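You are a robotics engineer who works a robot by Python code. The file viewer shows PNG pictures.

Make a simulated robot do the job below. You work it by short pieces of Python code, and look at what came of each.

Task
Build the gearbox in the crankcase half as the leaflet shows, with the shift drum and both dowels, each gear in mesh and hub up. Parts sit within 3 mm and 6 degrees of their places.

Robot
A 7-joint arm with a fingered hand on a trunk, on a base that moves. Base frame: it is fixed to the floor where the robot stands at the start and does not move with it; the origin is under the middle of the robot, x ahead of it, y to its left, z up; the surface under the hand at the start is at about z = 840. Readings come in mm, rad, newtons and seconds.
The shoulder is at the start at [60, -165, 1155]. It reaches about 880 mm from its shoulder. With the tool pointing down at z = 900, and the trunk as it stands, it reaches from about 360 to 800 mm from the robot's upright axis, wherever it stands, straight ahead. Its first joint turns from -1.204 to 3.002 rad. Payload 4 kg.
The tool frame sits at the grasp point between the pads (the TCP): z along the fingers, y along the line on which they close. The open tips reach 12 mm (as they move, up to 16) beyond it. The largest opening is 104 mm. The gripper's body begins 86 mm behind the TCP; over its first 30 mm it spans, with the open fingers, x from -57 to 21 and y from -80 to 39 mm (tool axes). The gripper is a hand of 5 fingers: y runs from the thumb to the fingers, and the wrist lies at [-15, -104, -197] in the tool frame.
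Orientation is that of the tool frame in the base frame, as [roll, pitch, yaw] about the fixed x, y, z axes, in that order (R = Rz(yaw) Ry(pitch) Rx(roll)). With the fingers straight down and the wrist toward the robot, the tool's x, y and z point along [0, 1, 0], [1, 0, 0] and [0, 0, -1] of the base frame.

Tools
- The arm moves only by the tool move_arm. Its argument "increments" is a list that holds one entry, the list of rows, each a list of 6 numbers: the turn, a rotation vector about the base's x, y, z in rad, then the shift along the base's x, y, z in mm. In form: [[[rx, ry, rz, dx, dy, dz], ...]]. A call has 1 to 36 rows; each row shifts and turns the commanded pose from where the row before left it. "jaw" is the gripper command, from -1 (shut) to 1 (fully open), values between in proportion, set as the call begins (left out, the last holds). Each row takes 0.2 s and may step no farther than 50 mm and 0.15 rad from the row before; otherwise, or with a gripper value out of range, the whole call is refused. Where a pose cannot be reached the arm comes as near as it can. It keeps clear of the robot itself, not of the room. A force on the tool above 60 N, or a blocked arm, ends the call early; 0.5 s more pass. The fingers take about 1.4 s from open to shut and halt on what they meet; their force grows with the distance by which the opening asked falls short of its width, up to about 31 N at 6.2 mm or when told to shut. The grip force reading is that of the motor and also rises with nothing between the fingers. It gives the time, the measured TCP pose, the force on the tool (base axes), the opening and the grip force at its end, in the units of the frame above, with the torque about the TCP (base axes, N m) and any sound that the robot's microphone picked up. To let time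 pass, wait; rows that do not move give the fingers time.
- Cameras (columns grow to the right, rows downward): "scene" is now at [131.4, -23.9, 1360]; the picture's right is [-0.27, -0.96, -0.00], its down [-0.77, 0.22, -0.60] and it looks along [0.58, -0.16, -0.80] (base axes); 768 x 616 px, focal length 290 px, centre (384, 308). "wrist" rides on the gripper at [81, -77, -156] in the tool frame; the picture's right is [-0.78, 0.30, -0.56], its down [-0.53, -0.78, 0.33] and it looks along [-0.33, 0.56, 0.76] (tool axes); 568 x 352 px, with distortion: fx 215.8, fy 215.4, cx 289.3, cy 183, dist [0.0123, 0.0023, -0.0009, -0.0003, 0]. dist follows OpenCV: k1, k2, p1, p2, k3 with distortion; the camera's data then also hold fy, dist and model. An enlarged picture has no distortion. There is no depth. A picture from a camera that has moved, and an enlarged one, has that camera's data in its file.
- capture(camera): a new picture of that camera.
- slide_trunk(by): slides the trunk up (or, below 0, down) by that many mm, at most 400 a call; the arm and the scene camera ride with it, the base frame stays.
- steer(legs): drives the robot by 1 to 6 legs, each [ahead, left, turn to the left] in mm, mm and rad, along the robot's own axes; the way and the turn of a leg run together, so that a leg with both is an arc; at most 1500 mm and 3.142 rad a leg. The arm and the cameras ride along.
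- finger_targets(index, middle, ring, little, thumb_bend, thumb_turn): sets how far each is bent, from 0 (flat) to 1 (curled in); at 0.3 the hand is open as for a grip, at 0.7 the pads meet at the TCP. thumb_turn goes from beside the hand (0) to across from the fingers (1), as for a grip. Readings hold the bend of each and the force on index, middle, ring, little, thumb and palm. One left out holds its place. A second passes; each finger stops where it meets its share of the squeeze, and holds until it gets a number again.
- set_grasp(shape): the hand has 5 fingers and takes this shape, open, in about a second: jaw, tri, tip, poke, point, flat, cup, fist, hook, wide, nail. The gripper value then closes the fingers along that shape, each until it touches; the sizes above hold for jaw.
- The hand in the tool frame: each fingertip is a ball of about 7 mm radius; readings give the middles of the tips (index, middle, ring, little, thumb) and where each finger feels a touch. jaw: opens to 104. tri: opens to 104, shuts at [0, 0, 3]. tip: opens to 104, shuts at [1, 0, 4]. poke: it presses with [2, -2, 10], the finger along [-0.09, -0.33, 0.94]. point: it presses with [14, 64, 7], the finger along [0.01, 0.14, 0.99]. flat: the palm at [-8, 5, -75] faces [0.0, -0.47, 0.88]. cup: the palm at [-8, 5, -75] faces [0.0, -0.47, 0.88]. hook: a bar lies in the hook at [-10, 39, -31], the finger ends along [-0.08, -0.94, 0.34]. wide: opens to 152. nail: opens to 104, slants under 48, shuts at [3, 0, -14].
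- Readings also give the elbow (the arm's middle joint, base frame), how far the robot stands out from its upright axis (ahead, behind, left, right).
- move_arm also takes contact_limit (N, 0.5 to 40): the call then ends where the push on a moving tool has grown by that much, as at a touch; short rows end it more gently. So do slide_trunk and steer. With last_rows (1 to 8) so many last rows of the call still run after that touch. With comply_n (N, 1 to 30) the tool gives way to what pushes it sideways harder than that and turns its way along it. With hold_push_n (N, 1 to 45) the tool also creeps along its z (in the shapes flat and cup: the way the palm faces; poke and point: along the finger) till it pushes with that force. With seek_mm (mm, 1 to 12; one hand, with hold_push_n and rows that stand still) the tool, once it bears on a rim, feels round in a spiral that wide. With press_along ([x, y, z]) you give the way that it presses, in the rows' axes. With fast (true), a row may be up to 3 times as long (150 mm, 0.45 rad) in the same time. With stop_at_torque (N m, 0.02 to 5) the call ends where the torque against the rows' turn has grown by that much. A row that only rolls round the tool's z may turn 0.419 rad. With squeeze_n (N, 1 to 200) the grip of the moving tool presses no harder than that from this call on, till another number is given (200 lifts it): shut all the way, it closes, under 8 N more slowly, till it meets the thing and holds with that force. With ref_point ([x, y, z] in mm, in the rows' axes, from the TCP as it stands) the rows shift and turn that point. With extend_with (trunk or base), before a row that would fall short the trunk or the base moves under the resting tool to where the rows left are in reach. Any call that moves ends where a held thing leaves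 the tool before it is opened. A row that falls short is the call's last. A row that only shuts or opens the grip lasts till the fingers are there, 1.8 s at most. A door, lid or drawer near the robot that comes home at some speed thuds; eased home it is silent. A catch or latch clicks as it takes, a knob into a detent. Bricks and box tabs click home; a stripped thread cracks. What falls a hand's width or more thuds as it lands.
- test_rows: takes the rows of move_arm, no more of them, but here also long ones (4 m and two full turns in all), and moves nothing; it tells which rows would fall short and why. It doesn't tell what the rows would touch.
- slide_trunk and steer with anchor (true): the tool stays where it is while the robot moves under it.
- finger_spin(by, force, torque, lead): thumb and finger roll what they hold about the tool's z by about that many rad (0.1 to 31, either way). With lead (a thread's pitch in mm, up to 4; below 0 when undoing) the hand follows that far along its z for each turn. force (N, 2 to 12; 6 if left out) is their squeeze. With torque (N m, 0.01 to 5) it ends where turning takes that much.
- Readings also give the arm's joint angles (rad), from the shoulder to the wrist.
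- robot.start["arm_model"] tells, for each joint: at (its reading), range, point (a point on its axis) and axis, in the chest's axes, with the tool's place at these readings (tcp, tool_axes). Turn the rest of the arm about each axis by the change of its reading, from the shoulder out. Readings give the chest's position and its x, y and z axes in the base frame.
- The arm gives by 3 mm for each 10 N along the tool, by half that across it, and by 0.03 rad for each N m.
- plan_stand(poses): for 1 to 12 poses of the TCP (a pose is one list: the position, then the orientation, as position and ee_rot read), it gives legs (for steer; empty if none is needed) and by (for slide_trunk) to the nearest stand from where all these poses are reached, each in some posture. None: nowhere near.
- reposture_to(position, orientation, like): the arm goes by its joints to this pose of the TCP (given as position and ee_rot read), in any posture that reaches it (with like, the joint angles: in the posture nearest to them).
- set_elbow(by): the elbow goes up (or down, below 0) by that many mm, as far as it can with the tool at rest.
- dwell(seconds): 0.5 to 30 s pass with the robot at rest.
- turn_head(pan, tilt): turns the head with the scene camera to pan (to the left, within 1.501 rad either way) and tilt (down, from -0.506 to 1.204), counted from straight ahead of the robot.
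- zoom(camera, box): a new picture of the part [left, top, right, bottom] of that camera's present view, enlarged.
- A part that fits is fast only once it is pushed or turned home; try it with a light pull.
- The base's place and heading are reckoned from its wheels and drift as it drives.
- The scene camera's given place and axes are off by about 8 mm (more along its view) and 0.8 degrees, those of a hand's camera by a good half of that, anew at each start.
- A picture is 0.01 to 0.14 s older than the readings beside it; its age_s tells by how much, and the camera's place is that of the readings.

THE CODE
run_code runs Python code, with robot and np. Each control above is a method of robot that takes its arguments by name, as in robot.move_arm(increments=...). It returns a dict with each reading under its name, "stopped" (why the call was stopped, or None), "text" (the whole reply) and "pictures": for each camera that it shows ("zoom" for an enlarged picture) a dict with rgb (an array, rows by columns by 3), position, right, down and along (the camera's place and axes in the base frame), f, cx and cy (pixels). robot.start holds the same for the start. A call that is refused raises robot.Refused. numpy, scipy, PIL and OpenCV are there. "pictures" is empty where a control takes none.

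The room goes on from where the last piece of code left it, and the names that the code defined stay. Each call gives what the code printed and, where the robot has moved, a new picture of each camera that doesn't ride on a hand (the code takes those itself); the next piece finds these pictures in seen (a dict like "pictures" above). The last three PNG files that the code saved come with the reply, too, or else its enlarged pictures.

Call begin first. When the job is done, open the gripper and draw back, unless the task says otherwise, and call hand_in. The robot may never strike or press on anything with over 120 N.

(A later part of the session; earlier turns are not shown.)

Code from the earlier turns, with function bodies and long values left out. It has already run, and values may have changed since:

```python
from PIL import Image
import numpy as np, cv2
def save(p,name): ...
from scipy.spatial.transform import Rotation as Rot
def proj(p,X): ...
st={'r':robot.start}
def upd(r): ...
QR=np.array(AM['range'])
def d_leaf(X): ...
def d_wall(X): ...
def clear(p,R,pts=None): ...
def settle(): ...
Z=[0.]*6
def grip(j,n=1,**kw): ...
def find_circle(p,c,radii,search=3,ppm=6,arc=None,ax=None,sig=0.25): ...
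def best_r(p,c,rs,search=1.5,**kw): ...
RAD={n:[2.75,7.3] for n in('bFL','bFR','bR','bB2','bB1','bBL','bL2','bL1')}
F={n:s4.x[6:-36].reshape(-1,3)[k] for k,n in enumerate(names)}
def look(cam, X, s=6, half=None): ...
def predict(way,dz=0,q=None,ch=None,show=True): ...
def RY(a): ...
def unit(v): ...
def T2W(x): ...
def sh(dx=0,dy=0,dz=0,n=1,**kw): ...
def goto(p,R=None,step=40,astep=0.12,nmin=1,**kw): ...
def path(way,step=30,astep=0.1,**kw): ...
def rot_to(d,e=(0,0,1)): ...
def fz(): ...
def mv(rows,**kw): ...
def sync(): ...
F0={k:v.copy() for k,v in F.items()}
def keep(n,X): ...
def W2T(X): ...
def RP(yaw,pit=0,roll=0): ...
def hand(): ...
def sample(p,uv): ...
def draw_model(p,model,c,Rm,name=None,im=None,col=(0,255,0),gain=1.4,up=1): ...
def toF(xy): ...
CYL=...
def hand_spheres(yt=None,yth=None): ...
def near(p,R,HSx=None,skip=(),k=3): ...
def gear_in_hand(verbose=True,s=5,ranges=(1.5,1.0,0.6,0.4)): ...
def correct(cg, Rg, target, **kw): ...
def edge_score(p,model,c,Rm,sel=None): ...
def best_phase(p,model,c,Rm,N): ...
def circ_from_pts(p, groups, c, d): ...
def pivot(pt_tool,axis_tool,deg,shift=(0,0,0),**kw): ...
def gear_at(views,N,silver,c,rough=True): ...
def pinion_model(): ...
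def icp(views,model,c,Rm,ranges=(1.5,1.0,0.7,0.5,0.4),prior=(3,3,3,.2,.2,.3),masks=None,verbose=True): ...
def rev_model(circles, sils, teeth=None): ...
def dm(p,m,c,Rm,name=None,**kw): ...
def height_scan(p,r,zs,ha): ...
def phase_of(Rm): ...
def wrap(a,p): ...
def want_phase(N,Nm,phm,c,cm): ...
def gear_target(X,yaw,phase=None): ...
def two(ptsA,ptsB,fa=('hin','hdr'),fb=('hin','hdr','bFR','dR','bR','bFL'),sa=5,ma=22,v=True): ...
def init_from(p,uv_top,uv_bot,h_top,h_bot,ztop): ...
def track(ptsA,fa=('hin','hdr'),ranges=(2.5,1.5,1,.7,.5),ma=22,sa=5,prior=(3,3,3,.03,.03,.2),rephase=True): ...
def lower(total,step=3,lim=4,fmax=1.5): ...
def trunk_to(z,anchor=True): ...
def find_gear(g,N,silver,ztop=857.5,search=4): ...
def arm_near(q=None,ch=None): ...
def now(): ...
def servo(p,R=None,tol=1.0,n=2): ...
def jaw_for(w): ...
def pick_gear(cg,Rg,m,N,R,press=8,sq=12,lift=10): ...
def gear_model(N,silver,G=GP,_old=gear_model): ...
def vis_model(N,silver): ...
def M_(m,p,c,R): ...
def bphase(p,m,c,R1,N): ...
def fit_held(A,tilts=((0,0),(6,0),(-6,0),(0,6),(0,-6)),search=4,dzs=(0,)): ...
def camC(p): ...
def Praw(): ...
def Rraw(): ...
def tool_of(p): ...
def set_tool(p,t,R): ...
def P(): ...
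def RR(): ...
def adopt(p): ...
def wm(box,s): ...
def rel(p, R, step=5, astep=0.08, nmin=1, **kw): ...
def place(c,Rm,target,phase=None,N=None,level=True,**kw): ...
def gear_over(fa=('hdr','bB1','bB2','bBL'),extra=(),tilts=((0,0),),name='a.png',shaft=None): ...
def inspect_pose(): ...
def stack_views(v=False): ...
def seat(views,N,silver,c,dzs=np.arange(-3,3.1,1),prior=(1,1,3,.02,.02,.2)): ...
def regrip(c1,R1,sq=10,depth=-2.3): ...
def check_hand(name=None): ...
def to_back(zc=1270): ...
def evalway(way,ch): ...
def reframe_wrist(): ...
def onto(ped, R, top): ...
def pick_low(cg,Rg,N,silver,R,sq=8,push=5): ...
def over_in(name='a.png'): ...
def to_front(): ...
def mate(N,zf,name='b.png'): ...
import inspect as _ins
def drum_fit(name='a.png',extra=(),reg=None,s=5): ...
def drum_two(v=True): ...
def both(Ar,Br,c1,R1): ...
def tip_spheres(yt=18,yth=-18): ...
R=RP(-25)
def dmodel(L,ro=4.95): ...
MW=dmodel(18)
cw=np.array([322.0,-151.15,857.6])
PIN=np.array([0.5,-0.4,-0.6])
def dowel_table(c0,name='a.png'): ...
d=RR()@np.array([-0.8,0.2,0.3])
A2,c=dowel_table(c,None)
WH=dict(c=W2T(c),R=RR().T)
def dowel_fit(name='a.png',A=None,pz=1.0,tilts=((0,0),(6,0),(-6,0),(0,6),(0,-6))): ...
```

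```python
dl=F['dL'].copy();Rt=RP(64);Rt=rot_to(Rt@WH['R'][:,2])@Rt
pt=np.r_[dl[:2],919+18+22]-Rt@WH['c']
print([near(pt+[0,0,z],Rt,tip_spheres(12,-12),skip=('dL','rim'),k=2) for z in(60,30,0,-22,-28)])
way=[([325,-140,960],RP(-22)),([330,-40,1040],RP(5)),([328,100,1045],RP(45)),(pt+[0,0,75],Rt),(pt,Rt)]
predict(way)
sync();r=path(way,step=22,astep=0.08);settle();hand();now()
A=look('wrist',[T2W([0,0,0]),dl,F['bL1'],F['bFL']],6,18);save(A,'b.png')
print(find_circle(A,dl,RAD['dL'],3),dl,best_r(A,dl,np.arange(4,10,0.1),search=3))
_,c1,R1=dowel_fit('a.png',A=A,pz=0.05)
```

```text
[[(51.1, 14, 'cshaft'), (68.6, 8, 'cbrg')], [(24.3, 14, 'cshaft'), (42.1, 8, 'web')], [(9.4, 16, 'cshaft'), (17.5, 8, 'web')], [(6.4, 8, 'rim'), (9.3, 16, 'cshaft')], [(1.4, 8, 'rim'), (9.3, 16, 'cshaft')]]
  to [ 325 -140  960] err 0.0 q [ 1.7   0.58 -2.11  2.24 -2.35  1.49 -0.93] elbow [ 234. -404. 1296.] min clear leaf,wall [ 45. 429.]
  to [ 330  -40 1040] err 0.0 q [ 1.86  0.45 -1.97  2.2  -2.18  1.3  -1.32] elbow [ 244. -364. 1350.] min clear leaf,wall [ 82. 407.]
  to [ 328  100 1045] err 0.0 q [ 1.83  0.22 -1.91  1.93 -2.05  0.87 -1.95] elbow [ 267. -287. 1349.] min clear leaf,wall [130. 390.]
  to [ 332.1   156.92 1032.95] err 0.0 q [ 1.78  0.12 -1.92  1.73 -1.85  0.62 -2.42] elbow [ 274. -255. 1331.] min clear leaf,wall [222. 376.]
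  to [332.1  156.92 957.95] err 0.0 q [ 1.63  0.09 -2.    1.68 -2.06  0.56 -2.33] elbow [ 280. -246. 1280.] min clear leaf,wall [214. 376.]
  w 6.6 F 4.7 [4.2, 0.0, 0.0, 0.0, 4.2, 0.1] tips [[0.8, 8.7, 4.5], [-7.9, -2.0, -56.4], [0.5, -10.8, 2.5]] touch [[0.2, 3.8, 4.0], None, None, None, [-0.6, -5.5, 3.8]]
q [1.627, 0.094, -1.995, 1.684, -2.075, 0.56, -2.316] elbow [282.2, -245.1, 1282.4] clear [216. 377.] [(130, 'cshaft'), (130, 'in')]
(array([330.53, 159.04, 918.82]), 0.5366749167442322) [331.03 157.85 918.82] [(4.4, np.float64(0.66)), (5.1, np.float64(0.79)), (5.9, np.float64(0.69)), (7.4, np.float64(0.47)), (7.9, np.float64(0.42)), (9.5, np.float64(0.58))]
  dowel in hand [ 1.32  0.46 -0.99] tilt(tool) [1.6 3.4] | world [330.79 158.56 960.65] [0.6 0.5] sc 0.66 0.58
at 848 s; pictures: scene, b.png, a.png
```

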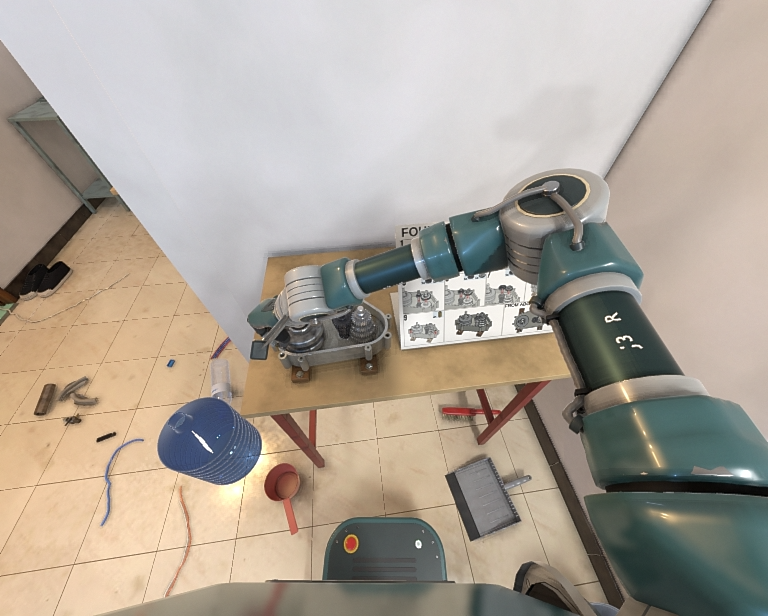

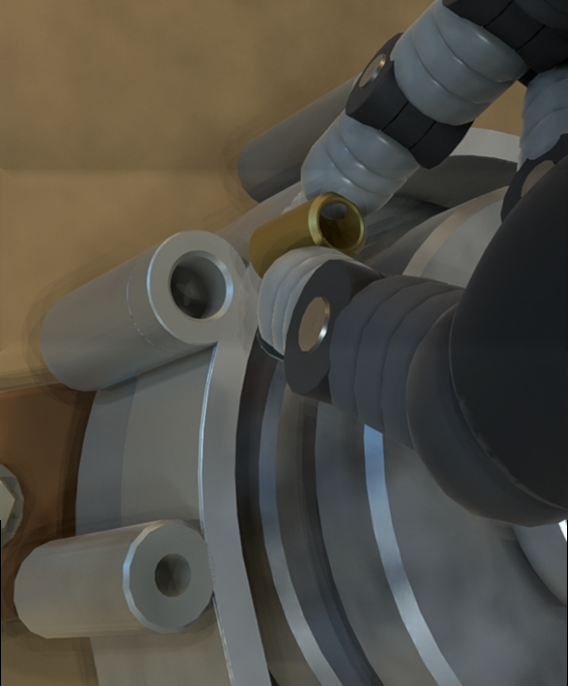

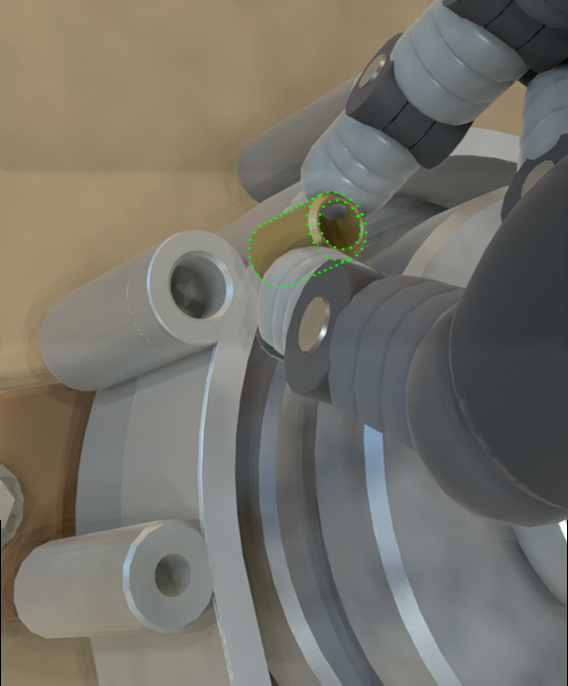

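```python
MH=rev_model([(5.9,0,180),(5.1,-0.8,180),(8.9,0,60),(9.5,-0.6,60)],[])
def hole_fit(A,h0,pz=0.05):
    c,sc=find_circle(A,h0,[5.9],3);c2,_=icp([A],MH,c,np.eye(3),ranges=(.6,.4),prior=(2,2,pz,.002,.002,.01),verbose=False);print('  hole',c,round(sc,2),c2,round(icp.last[3],2));return c2
def over_hole(h0,extra=(),name='a.png'):
    A=look('wrist',[T2W([0,0,0]),h0]+list(extra),6,18);h=hole_fit(A,h0);WH['c'][2]=WZ
    _,c1,R1=dowel_fit(None,A=A,pz=0.05);foot=c1-18*R1[:,2];print('  foot-hole',foot-h)
    im=dm(A,MW,c1,R1,None,gain=1.5);im=dm(A,MH,h,np.eye(3),None,im=im)
    uv=proj(A,foot).astype(int);im=im[max(0,uv[1]-130):uv[1]+130,max(0,uv[0]-140):uv[0]+160];Image.fromarray(cv2.resize(im,None,fx=2.5,fy=2.5,interpolation=cv2.INTER_CUBIC)).save(name)
    return A,h,c1,R1,foot
WZ=-1.0
h=hole_fit(A,dl)
place(c1,R1,h+[0,0,18+5],step=4,contact_limit=2);settle();hand()
A,h2,c1,R1,foot=over_hole(h)
```

```text
hole [330.55 159.08 918.82] 0.69 [330.36 159.   918.83] 0.69
  w 6.6 F 5.0 [4.2, 0.1, 0.0, 0.0, 4.2, 0.1] tips [[0.8, 8.7, 4.5], [-7.9, -2.0, -56.4], [0.5, -10.8, 2.5]] touch [[0.7, 4.0, 3.6], None, None, None, [0.5, -4.7, 3.6]]
  hole [332.05 159.35 918.83] 0.34 [331.9  159.13 918.83] 0.4
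  dowel in hand [ 1.3   0.37 -1.  ] tilt(tool) [1.1 3.2] | world [331.7  158.44 942.59] [ 0.5 -0.4] sc 0.64 0.51
  foot-hole [-0.36 -0.56  5.77]
at 850 s; pictures: scene, a.png
```

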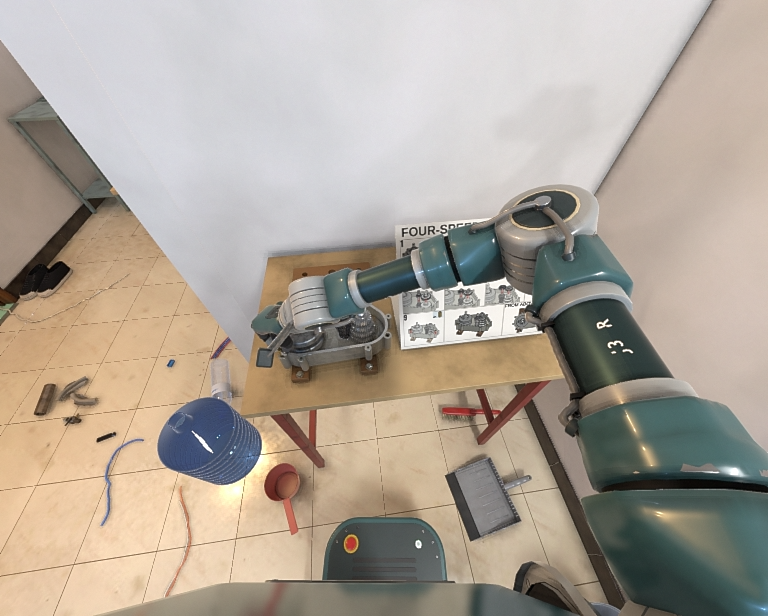

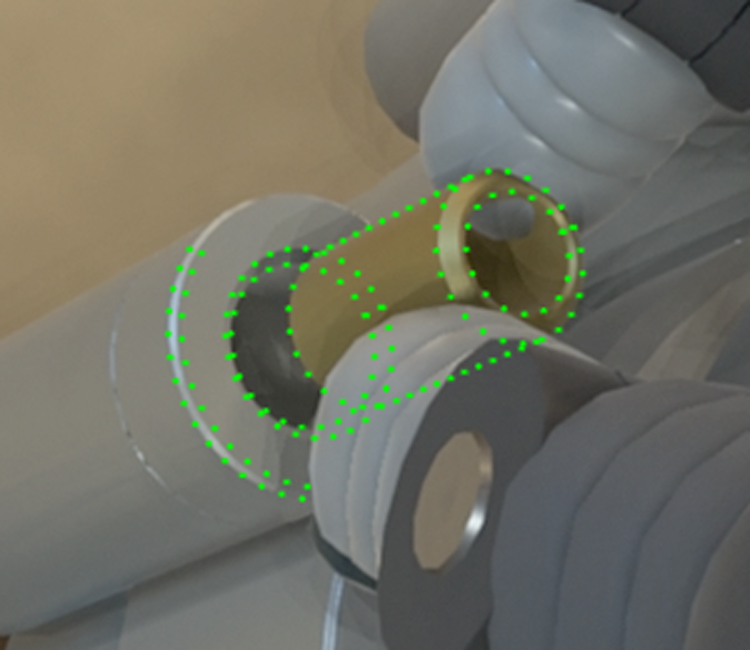

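```python
sh(0.3,0.5,-2,2,contact_limit=2)
for i in range(6):
    r=sh(0,0,-1.5,2,contact_limit=2);f=fz();print(P(),f,r['stopped'],st['r']['finger forces'],st['r']['touch'][0],st['r']['touch'][4])
    if r['stopped'] or f[2]>0.9: break
A=look('wrist',[T2W([0,0,0]),dl,F['bFL']],6,18);_,c1,R1=dowel_fit('a.png',A=A,pz=0.05)
```

```text
[332.2 158.1 936.3] [-0.26 -0.15  0.21] None [4.2, 0.0, 0.0, 0.0, 4.1, 0.0] [0.8, 3.8, 3.7] [1.1, -5.1, 3.4]
[332.7 157.3 935.7] [-0.15 -0.32  1.43] None [4.2, 0.0, 0.0, 0.1, 5.2, 0.0] [0.9, 4.2, 4.1] [1.1, -5.8, 3.3]
  dowel in hand [ 1.09  0.51 -1.01] tilt(tool) [-4.2  5.5] | world [331.71 158.4  936.83] [ 6.3 -0.7] sc 0.67 0.49
at 853 s; pictures: scene, a.png
```

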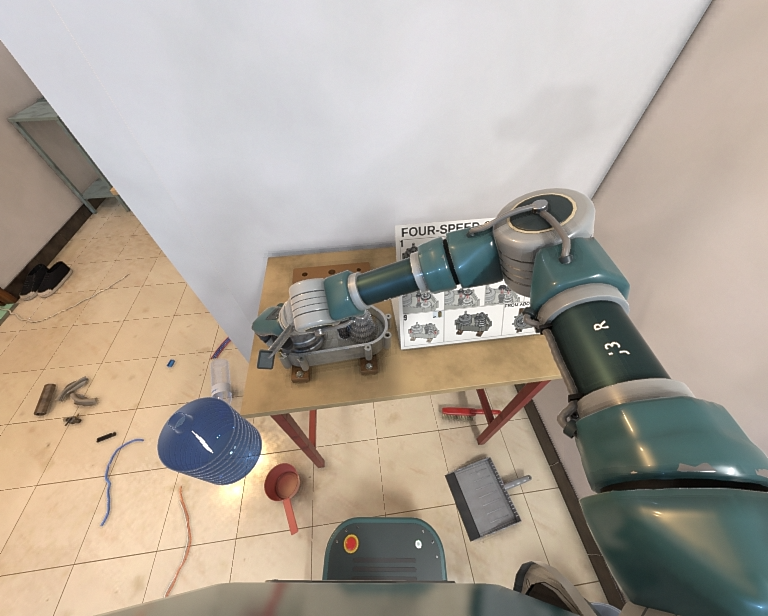

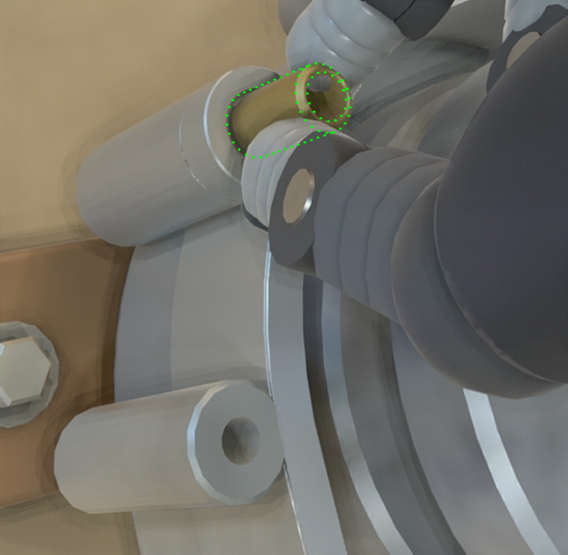

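```python
Mb=rev_model([(5.9,0,70),(8.9,0,100),(9.5,-0.6,80)],[(9.5,-8,-1)])
hb,_=icp([A],Mb,h2,np.eye(3),ranges=(1.5,1,.6,.4),prior=(2,2,.05,.002,.002,.01));print('boss',hb,'top-boss',c1-hb,'foot-boss',c1-18*R1[:,2]-hb, find_circle(A,F['bFL'],RAD['bFL'],3),F['bFL'])
uv=proj(A,hb).astype(int)
def crop(im,uv,n,k=3,w=(110,150,110,110)):
    im=im[max(0,uv[1]-w[2]):uv[1]+w[3],max(0,uv[0]-w[0]):uv[0]+w[1]];Image.fromarray(cv2.resize(im,None,fx=k,fy=k,interpolation=cv2.INTER_CUBIC)).save(n)
crop((255*(A['rgb']/255.)**(1/1.5)).astype(np.uint8),uv,'a.png');im=dm(A,Mb,hb,np.eye(3),None,gain=1.5);crop(im,uv,'b.png')
B=look('scene',[dl,dl+[0,0,30]],6,16);save(B,'c.png')
```

```text
fit c [331.63 158.7  918.82] tilt deg [-0.  0.] phase 0.0 inl 28 / 66
boss [331.63 158.7  918.82] top-boss [ 0.08 -0.31 18.01] foot-boss [-1.89 -0.09  0.12] (array([323.46, 115.65, 918.82]), 0.5295374393463135) [323.57 115.08 918.82]
at 853 s; pictures: a.png, b.png, c.png
```

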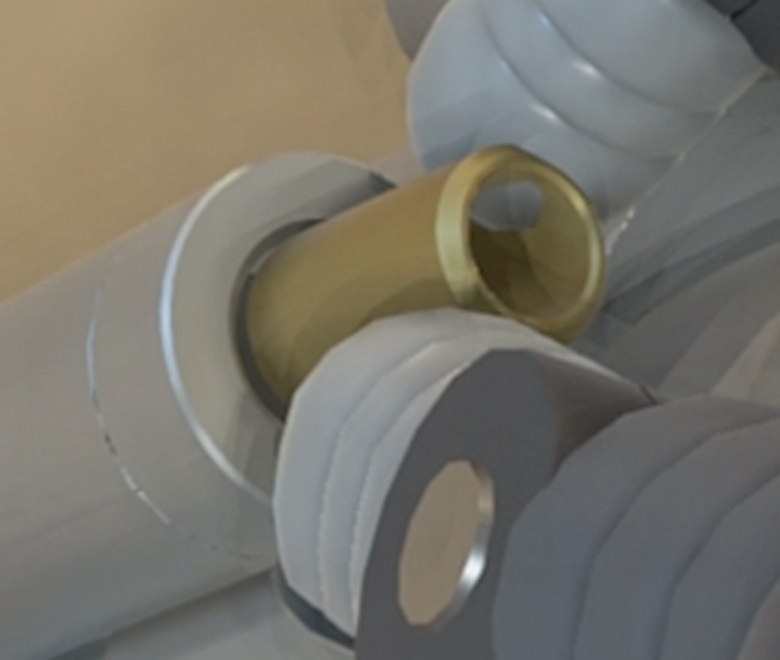

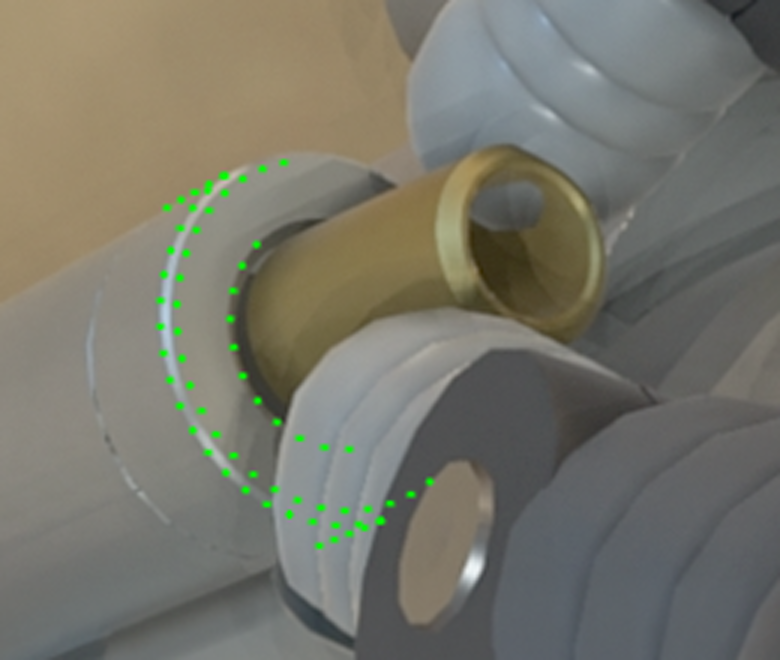

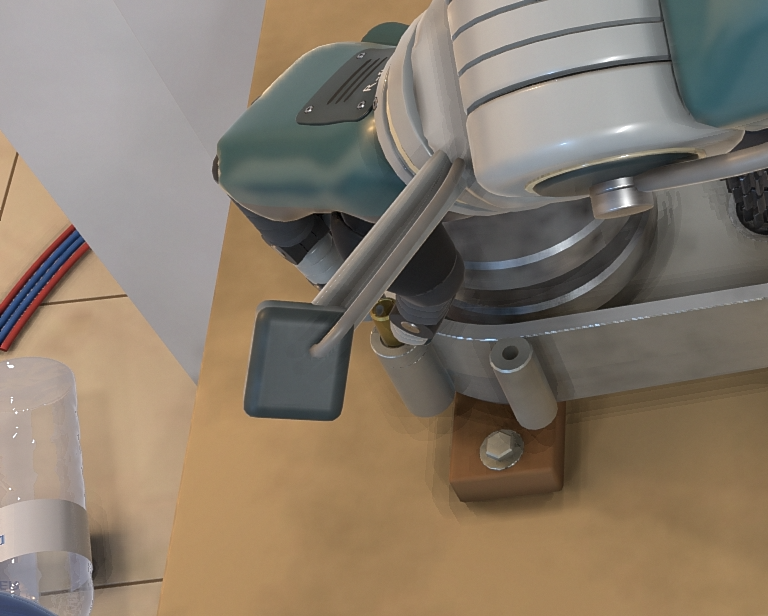

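```python
sh(-0.7,0.1,0,1);print(fz())
def peek(name='a.png'):
    A=look('wrist',[T2W([0,0,0]),dl],6,22);hb,_=icp([A],Mb,peek.h,np.eye(3),ranges=(1.5,1,.6,.4),prior=(2,2,.05,.002,.002,.01),verbose=False)
    c,sc=find_circle(A,T2W(WH['c']),[3.5],3);v=unit(c-A['position']);t=np.linalg.lstsq(v[:2,None],(hb-c)[:2],rcond=None)[0][0];top=c+t*v
    print('  boss',hb,'top if plumb: height',round(top[2]-hb[2],1),'side',(top-hb)[:2].round(2),'| in tool',W2T(top),W2T(c),'sc',round(sc,2))
    crop((255*(A['rgb']/255.)**(1/1.5)).astype(np.uint8),proj(A,hb).astype(int),name);return A
peek.h=hb
for i in range(4):
    r=sh(0,0,-1.0,2,contact_limit=3);f=fz();print(P(),f,r['stopped'],st['r']['finger forces']);A=peek()
    if r['stopped'] or f[2]>3: break
```

```text
[-0.36 -0.89  1.97]
[331.2 157.6 933.7] [-0.34 -0.16 -0.3 ] None [4.2, 0.0, 0.0, 0.0, 4.8, 0.0]
  boss [330.35 158.11 918.83] top if plumb: height 15.0 side [-0.19  0.44] | in tool [0.94 1.   0.31] [ 1.61  0.34 -1.  ] sc 0.67
[331.1 158.5 934. ] [-0.05 -0.83  0.63] None [4.0, 0.1, 0.0, 0.0, 5.1, 0.0]
  boss [331.7  158.67 918.82] top if plumb: height 14.3 side [-0.15  0.35] | in tool [0.74 1.06 0.46] [ 1.49  0.33 -1.  ] sc 0.64
[331.4 158.3 931.9] [-0.02 -1.13  0.55] None [3.8, 0.0, 0.0, 0.0, 5.2, 0.0]
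  boss [331.26 158.93 918.83] top if plumb: height 13.3 side [-0.12  0.27] | in tool [0.82 0.96 0.29] [ 1.49  0.31 -1.  ] sc 0.64
[331.4 157.7 930.1] [-0.38 -1.35  0.31] None [3.7, 0.0, 0.1, 0.0, 5.1, 0.0]
  boss [331.09 158.85 918.83] top if plumb: height 12.0 side [-0.42  0.95] | in tool [1.66 1.26 0.35] [ 2.33  0.6  -0.96] sc 0.6
at 860 s; pictures: scene, a.png
```

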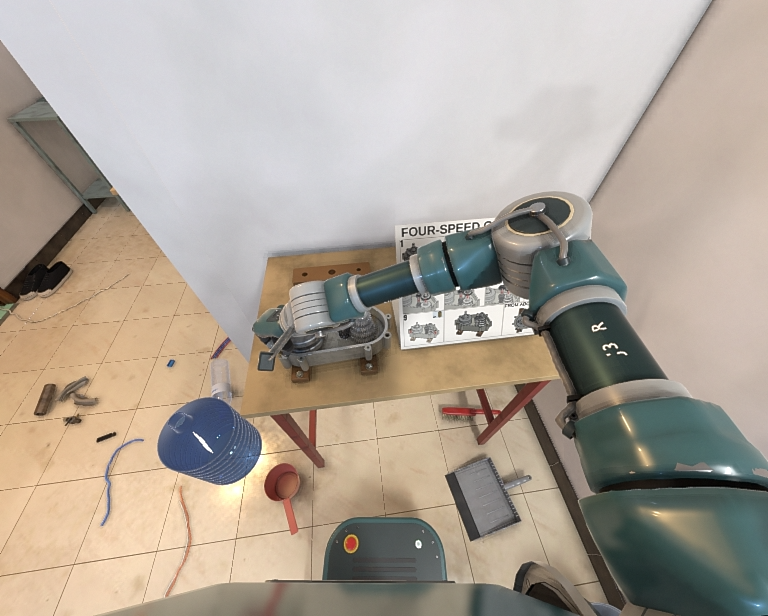

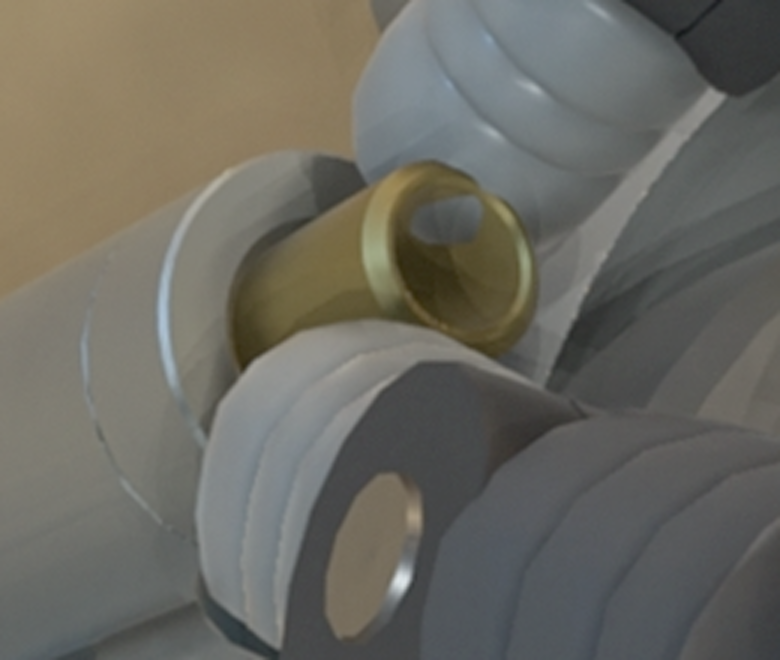

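```python
grip(jaw_for(20));hand();r=sh(0,0,25,5,contact_limit=3);settle()
def proud(h0,name='a.png',H0=9):
    A=look('wrist',[h0,h0+[0,0,18]],6,22);hb,_=icp([A],Mb,h0,np.eye(3),ranges=(1.5,1,.6,.4),prior=(2,2,.05,.002,.002,.01),verbose=False)
    c,sc=find_circle(A,hb+[0,0,H0],[3.5],3.5);v=unit(c-A['position']);t=np.linalg.lstsq(v[:2,None],(hb-c)[:2],rcond=None)[0][0];top=c+t*v
    print('  boss',hb,'top if plumb: height',round(top[2]-hb[2],1),'side',(top-hb)[:2].round(2),'sc',round(sc,2))
    crop((255*(A['rgb']/255.)**(1/1.5)).astype(np.uint8),proj(A,hb).astype(int),name);return A,hb,top
A,hb,top=proud(peek.h)
```

```text
w 19.1 F 0.1 [0.0, 0.0, 0.0, 0.1, 0.0, 0.0] tips [[-0.5, 17.2, 4.0], [-7.6, -4.1, -50.7], [0.9, -18.3, 3.5]] touch [None, None, None, None, None]
  boss [330.15 158.38 918.83] top if plumb: height 9.7 side [-0.06  0.13] sc 0.75
at 864 s; pictures: scene, a.png
```

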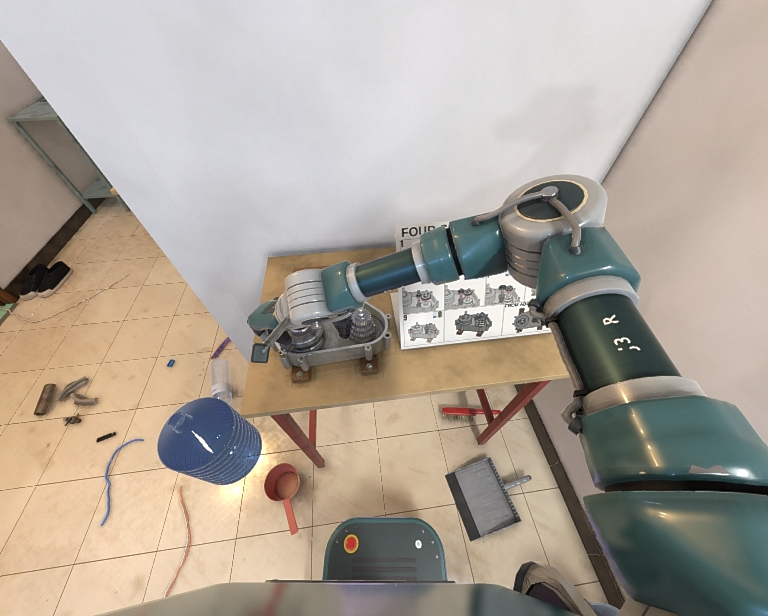

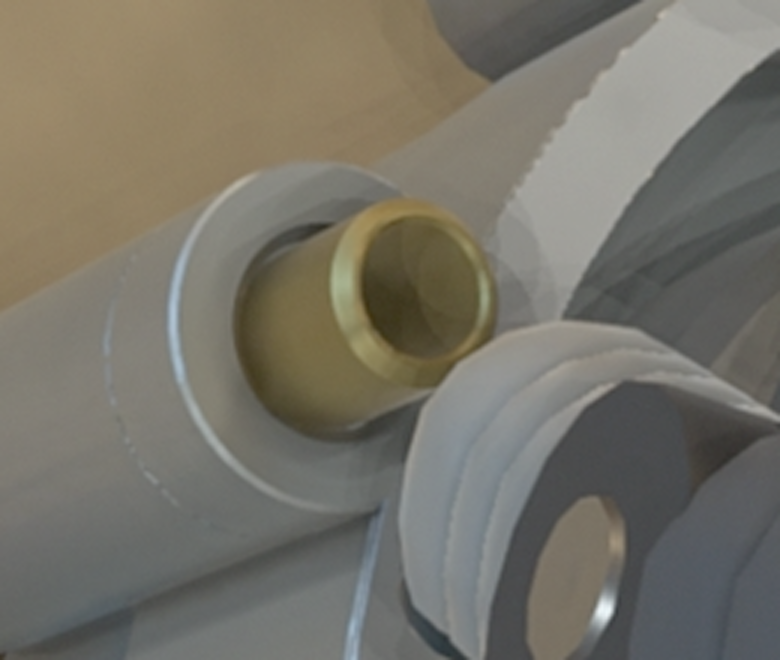

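```python
def press_home(top,hb):
    grip(-0.97,squeeze_n=5);mv([Z]*3);hand()
    R=RR();rel(top+[0,0,15]-R@[0.6,0,0],R,step=4,contact_limit=2)
    for i in range(12):
        r=sh(0,0,-1.2,1,contact_limit=8);f=fz();print(P(),f,st['r']['finger forces'],r['stopped'])
        if f[2]>8 or r['stopped']: break
    sh(0,0,22,4);grip(jaw_for(30));settle()
    return proud(hb)
A,hb,top=press_home(top,hb)
```

```text
w 0.1 F 4.6 [0.0, 0.0, 0.0, 0.0, 0.0, 0.0] tips [[1.7, 4.7, 3.4], [-9.6, -3.2, -56.7], [0.3, -6.9, 3.1]] touch [None, None, None, None, None]
[331.  158.9 942.5] [-0.24  0.16  0.39] [0.1, 0.0, 0.1, 0.0, 0.0, 0.0] None
[330.  159.4 940.9] [-0.08  0.01  0.25] [0.0, 0.0, 0.1, 0.0, 0.1, 0.0] None
[330.7 158.6 940.6] [ 0.16 -0.05  1.42] [0.1, 0.0, 0.1, 0.1, 0.0, 0.0] None
[331.  157.6 939.6] [-0.42 -0.18  4.24] [0.0, 0.0, 0.1, 0.1, 0.0, 0.0] None
[331.  157.2 939.5] [-0.16  0.12  4.51] [0.1, 0.0, 0.1, 0.1, 0.0, 0.0] None
STOP/SHORT: None 4.1 0.01
STOP/SHORT: None 4.0 0.01
[330.6 157.5 939.2] [ 0.21 -0.6   6.28] [0.0, 0.0, 0.1, 0.0, 0.0, 0.1] None
STOP/SHORT: None 4.7 0.009
STOP/SHORT: None 4.7 0.009
[331.2 157.3 938.7] [ 0.12 -0.44  8.51] [0.0, 0.0, 0.0, 0.0, 10.0, 0.0] None
  boss [331.02 159.19 918.83] top if plumb: height 9.9 side [-0.08  0.19] sc 0.74
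at 879 s; pictures: scene, a.png
```

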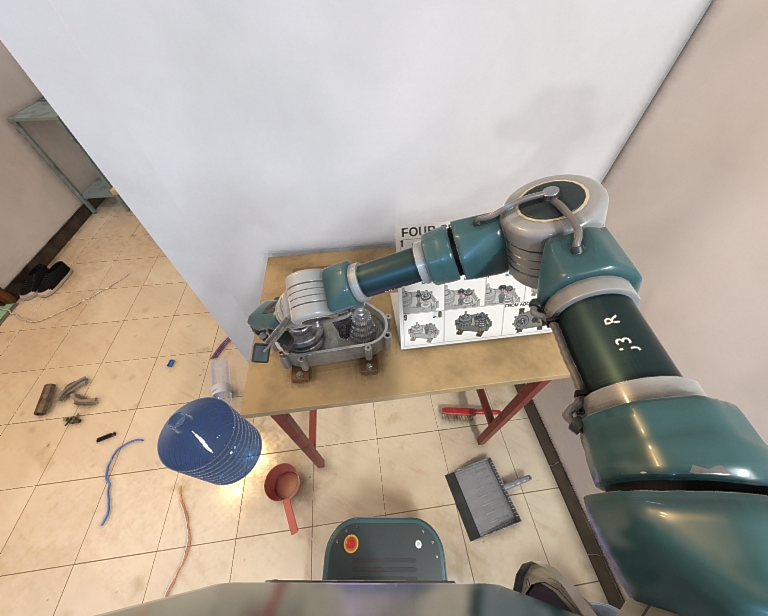

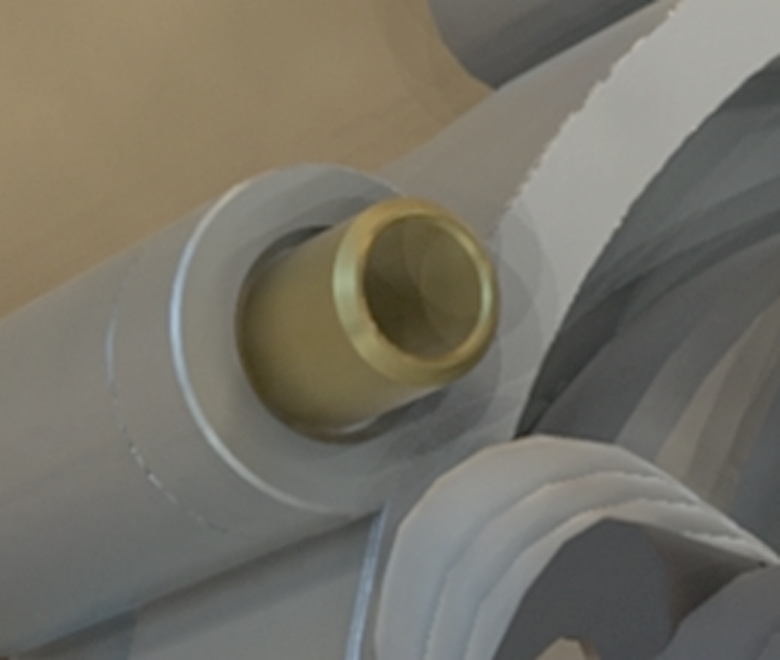

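```python
sync();sh(0,0,130,7);sync();goto([330,90,1110],RP(20));CYL['dwL']=(F0['dL'][0],F0['dL'][1],5,929)
to_front();print(F['farD'],F['LA'],F['LB'],F['LD']);now();print(st['r']['robot x, y, heading'])
```

```text
None 9.2 -68.3 0.005
None [255.4, -64.1, -0.007] [ 653.1   20.7 1250.8]
q [2.155, -0.014, -1.857, 1.929, -1.429, 1.679, -0.55] elbow [599.6, -209.6, 1574.7] clear [197.  97.] [(418, 'in'), (420, 'cshaft')]
frame [ 0.56 -3.73 -2.95] n 7 res [0.1 0.2 0.4 0.1 0.  0.4 0.2]
[ 701.56 -479.92  858.86] [ 381.32 -106.96  842.  ] [ 440.56 -522.93  842.  ] [ 536.31  -86.88 1106.  ]
q [2.154, -0.012, -1.859, 1.927, -1.431, 1.677, -0.553] elbow [600.4, -207.5, 1575.8] clear [200.  91.] [(416, 'in'), (421, 'cshaft')]
[255.8, -64.2, -0.007]
at 893 s; pictures: scene, 1659_zoom.png
```

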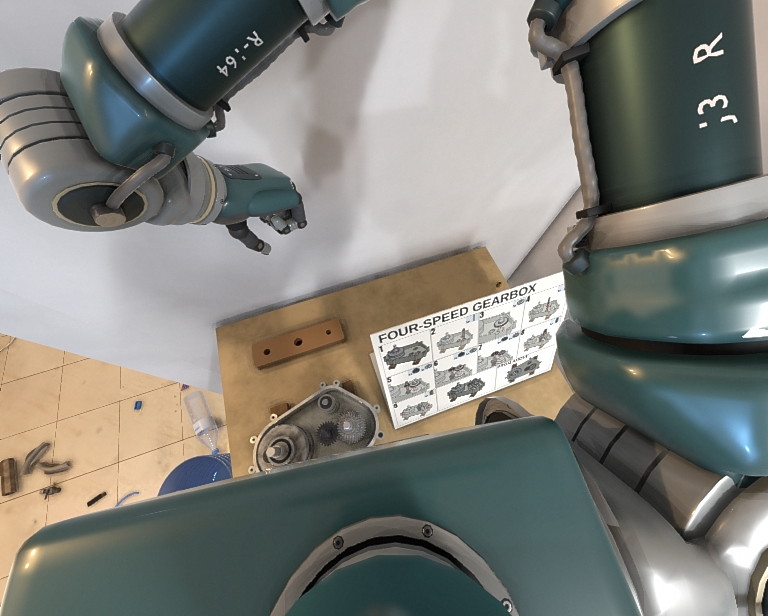

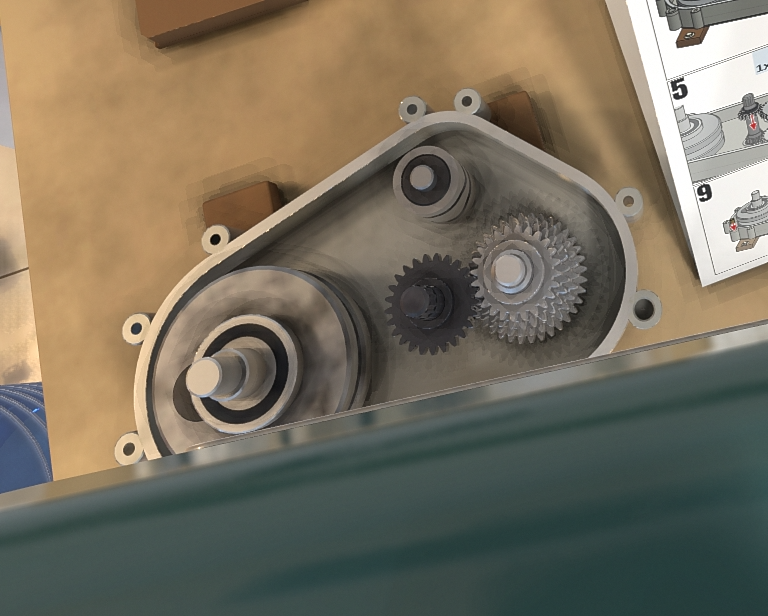

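```python
print(QR.T);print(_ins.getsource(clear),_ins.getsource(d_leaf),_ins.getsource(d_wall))
d2=F['farD'].copy()
s=look('scene',[d2],6,14);print(find_circle(s,np.r_[d2[:2],857.6],[3.5,4.9],6));save(s,'a.png')
for yw,ro in((-80,0),(-85,0),(-90,0),(-85,5),(-85,-5)):
    R=RP(yw,0,ro);print(yw,ro,R[:,2])
    predict([([680,-150,1190],RP(-58)),([705,-330,1150],RP(-72)),([d2[0]+8,d2[1],1050],R),([d2[0],d2[1],890],R),([d2[0],d2[1],857],R)])
```

```text
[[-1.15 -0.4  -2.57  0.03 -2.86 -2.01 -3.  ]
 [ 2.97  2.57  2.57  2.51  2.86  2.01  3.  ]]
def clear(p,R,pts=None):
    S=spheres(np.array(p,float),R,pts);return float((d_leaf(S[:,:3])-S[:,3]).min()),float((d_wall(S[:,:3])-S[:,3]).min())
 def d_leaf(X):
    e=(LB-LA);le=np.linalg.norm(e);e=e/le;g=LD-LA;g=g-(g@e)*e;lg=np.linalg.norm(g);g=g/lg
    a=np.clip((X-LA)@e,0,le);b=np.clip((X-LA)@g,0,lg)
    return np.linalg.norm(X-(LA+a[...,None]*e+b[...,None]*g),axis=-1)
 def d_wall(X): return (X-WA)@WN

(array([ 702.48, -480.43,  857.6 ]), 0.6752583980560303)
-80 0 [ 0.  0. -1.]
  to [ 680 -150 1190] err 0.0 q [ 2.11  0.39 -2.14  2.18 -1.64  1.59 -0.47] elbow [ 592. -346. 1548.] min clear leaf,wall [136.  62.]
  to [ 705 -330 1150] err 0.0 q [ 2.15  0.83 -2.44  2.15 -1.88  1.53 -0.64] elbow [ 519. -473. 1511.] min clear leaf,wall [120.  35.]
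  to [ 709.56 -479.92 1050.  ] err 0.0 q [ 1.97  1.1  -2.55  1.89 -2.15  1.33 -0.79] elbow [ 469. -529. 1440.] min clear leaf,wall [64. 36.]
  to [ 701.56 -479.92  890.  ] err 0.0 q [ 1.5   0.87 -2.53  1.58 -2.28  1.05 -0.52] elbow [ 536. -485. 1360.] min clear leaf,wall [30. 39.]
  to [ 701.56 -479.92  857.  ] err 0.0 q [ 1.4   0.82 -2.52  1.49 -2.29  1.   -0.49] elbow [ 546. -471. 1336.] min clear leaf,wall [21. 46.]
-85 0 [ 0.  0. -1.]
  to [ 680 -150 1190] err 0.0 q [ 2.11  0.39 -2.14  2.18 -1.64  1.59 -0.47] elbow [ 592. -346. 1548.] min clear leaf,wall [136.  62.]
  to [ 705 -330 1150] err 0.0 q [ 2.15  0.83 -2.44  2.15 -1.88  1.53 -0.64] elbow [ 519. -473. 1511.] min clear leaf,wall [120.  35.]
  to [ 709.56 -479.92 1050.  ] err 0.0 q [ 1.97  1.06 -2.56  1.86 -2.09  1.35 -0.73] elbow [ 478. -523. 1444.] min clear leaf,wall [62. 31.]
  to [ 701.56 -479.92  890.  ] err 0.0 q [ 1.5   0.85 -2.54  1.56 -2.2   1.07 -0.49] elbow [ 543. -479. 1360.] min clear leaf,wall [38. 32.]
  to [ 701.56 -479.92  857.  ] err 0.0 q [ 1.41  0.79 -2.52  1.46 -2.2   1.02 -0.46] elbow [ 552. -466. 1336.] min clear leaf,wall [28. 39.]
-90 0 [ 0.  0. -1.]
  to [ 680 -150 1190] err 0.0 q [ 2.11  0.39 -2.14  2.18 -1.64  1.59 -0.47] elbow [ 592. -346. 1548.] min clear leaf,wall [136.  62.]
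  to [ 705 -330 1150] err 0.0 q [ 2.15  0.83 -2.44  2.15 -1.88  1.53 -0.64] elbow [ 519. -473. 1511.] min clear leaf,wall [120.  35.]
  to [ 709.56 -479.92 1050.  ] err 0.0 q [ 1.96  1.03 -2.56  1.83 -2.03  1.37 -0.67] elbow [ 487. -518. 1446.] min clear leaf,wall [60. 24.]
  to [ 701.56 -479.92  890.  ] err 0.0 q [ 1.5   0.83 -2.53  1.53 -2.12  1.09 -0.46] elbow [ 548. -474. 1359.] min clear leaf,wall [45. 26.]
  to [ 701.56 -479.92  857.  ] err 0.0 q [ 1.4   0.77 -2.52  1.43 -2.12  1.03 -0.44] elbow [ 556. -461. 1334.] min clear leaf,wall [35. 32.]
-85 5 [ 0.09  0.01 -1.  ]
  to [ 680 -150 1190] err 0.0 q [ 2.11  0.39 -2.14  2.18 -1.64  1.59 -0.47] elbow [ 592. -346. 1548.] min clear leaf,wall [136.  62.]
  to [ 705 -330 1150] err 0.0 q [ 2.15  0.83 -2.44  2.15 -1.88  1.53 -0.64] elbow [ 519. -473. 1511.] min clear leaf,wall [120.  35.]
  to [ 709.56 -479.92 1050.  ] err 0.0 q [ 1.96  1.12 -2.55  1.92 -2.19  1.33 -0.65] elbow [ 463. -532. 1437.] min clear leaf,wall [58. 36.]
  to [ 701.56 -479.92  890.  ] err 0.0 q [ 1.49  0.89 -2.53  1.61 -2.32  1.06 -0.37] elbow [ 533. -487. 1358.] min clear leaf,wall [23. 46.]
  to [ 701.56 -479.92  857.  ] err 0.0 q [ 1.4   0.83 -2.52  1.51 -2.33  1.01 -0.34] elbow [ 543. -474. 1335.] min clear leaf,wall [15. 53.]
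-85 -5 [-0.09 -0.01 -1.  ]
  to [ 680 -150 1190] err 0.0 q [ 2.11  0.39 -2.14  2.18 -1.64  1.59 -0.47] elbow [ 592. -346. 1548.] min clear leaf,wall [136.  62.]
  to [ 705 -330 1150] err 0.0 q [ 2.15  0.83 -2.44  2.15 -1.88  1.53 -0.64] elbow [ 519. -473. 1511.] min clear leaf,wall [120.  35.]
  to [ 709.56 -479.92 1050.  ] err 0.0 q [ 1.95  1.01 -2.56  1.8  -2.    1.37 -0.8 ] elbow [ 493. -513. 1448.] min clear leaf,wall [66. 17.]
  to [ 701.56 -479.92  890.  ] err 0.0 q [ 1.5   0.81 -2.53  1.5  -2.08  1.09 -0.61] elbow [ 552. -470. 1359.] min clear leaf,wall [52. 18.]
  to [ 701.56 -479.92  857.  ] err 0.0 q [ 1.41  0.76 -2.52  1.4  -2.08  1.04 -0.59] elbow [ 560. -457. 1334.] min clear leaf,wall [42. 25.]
at 893 s; pictures: a.png
```

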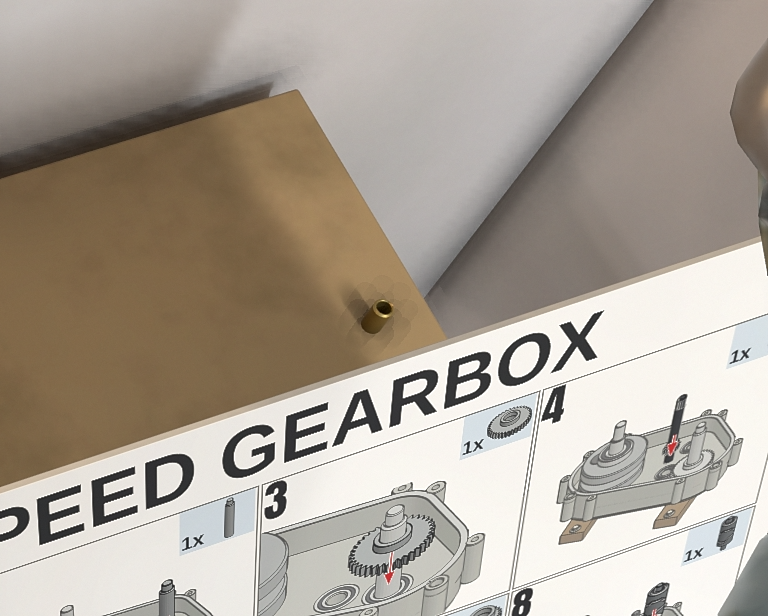

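```python
d2=np.array([702.4,-480.4,857.6]);R=RP(-86);sync()
r=path([([665,-150,1190],RP(-52)),([690,-330,1150],RP(-66))],step=30,jaw=jaw_for(26));now()
r=goto([697,d2[1],1050],RP(-80),step=25,contact_limit=None) if False else goto([697,d2[1],1050],RP(-80),step=25);now()
predict([([d2[0],d2[1],960],RP(-85)),([d2[0],d2[1],888],R),([d2[0],d2[1],857],R)])
```

```text
q [2.032, 0.974, -2.253, 2.255, -2.005, 1.655, -0.737] elbow [499.2, -506.4, 1471.2] clear [106.  64.] [(417, 'in'), (422, 'out')]
q [1.758, 1.25, -2.224, 1.967, -2.255, 1.501, -0.869] elbow [434.5, -547.6, 1394.7] clear [48. 53.] [(409, 'in'), (413, 'out')]
  to [ 702.4 -480.4  960. ] err 0.0 q [ 1.54  1.08 -2.26  1.75 -2.26  1.34 -0.68] elbow [ 484. -527. 1364.] min clear leaf,wall [52. 38.]
  to [ 702.4 -480.4  888. ] err 0.0 q [ 1.37  0.96 -2.27  1.58 -2.28  1.21 -0.59] elbow [ 513. -503. 1328.] min clear leaf,wall [30. 37.]
  to [ 702.4 -480.4  857. ] err 0.0 q [ 1.3   0.9  -2.27  1.49 -2.29  1.15 -0.56] elbow [ 522. -491. 1309.] min clear leaf,wall [17. 37.]
at 899 s; pictures: scene
```

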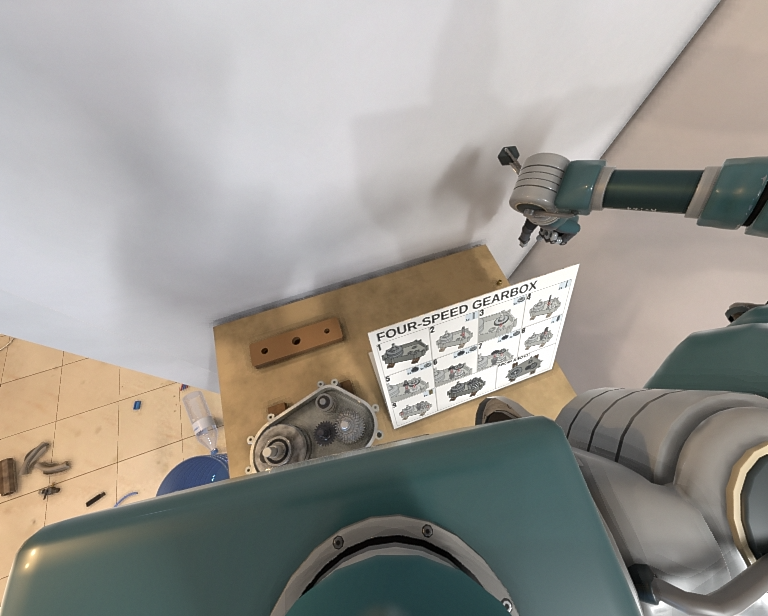

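```python
r=upd(robot.set_elbow(by=35));print(r['stopped']);now();sync()
r=goto([d2[0],d2[1],960],RP(-86),step=15,contact_limit=4);now()
R=RP(-88);predict([([d2[0],d2[1],888],R),([d2[0],d2[1],857],R)])
```

```text
None
q [2.018, 1.159, -2.552, 1.972, -2.178, 1.398, -0.792] elbow [450.5, -540.0, 1428.0] clear [49. 53.] [(408, 'in'), (413, 'out')]
q [1.562, 1.11, -2.227, 1.792, -2.25, 1.384, -0.698] elbow [477.2, -532.6, 1353.7] clear [59. 40.] [(399, 'in'), (402, 'out')]
  to [ 702.4 -480.4  888. ] err 0.0 q [ 1.39  0.98 -2.24  1.6  -2.26  1.26 -0.59] elbow [ 508. -509. 1318.] min clear leaf,wall [30. 34.]
  to [ 702.4 -480.4  857. ] err 0.0 q [ 1.32  0.92 -2.24  1.52 -2.27  1.2  -0.56] elbow [ 518. -497. 1301.] min clear leaf,wall [17. 34.]
at 905 s; pictures: scene
```

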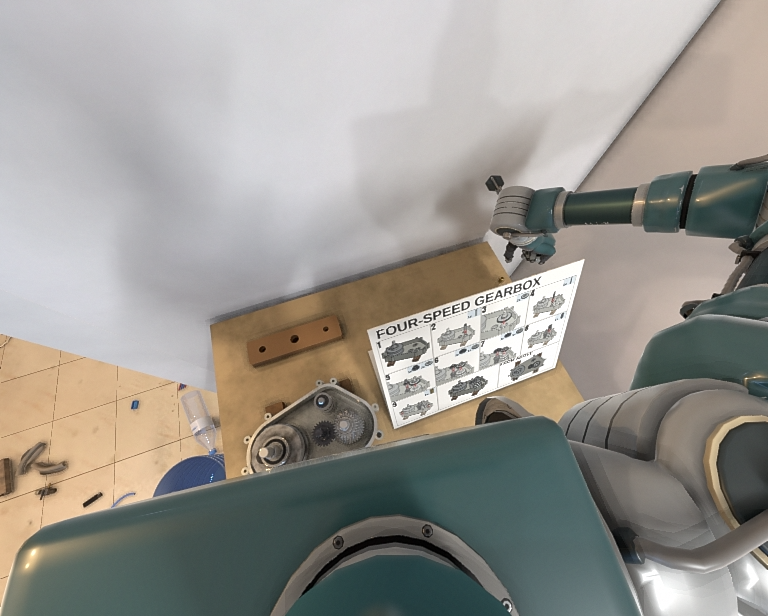

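```python
print(st['r']['chest position'])
for dz in(0,30,60):
    for yw in(-88,-93):
        print(dz,yw,end=' ');predict([([d2[0],d2[1],857],RP(yw))],dz=dz)
print(robot.test_rows(increments=[[[0,0,0,0,0,-103]]])['text'][:600])
```

```text
[255.7, -71.2, 1367.9]
0 -88   to [ 702.4 -480.4  857. ] err 0.0 q [ 1.32  0.92 -2.24  1.52 -2.27  1.2  -0.56] elbow [ 518. -497. 1301.] min clear leaf,wall [17. 34.]
0 -93   to [ 702.4 -480.4  857. ] err 0.0 q [ 1.31  0.91 -2.22  1.49 -2.2   1.23 -0.53] elbow [ 522. -494. 1298.] min clear leaf,wall [23. 28.]
30 -88   to [ 702.4 -480.4  857. ] err 0.0 q [ 1.25  0.87 -2.24  1.43 -2.27  1.15 -0.54] elbow [ 526. -485. 1312.] min clear leaf,wall [21. 34.]
30 -93   to [ 702.4 -480.4  857. ] err 0.0 q [ 1.24  0.85 -2.22  1.39 -2.21  1.17 -0.52] elbow [ 530. -481. 1309.] min clear leaf,wall [28. 28.]
60 -88   to [ 702.4 -480.4  857. ] err 0.0 q [ 1.18  0.81 -2.24  1.32 -2.26  1.09 -0.53] elbow [ 533. -471. 1321.] min clear leaf,wall [25. 34.]
60 -93   to [ 702.4 -480.4  857. ] err 0.0 q [ 1.17  0.79 -2.22  1.29 -2.2   1.12 -0.51] elbow [ 536. -467. 1318.] min clear leaf,wall [31. 28.]
every row is in reach
fingertips at the last pose, as now bent (base frame): [[705.0, -500.0, 854.0], [695.0, -477.0, 905.0], [678.0, -475.0, 913.0], [667.0, -473.0, 920.0], [702.0, -459.0, 855.0]]
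at 905 s; pictures: scene
```

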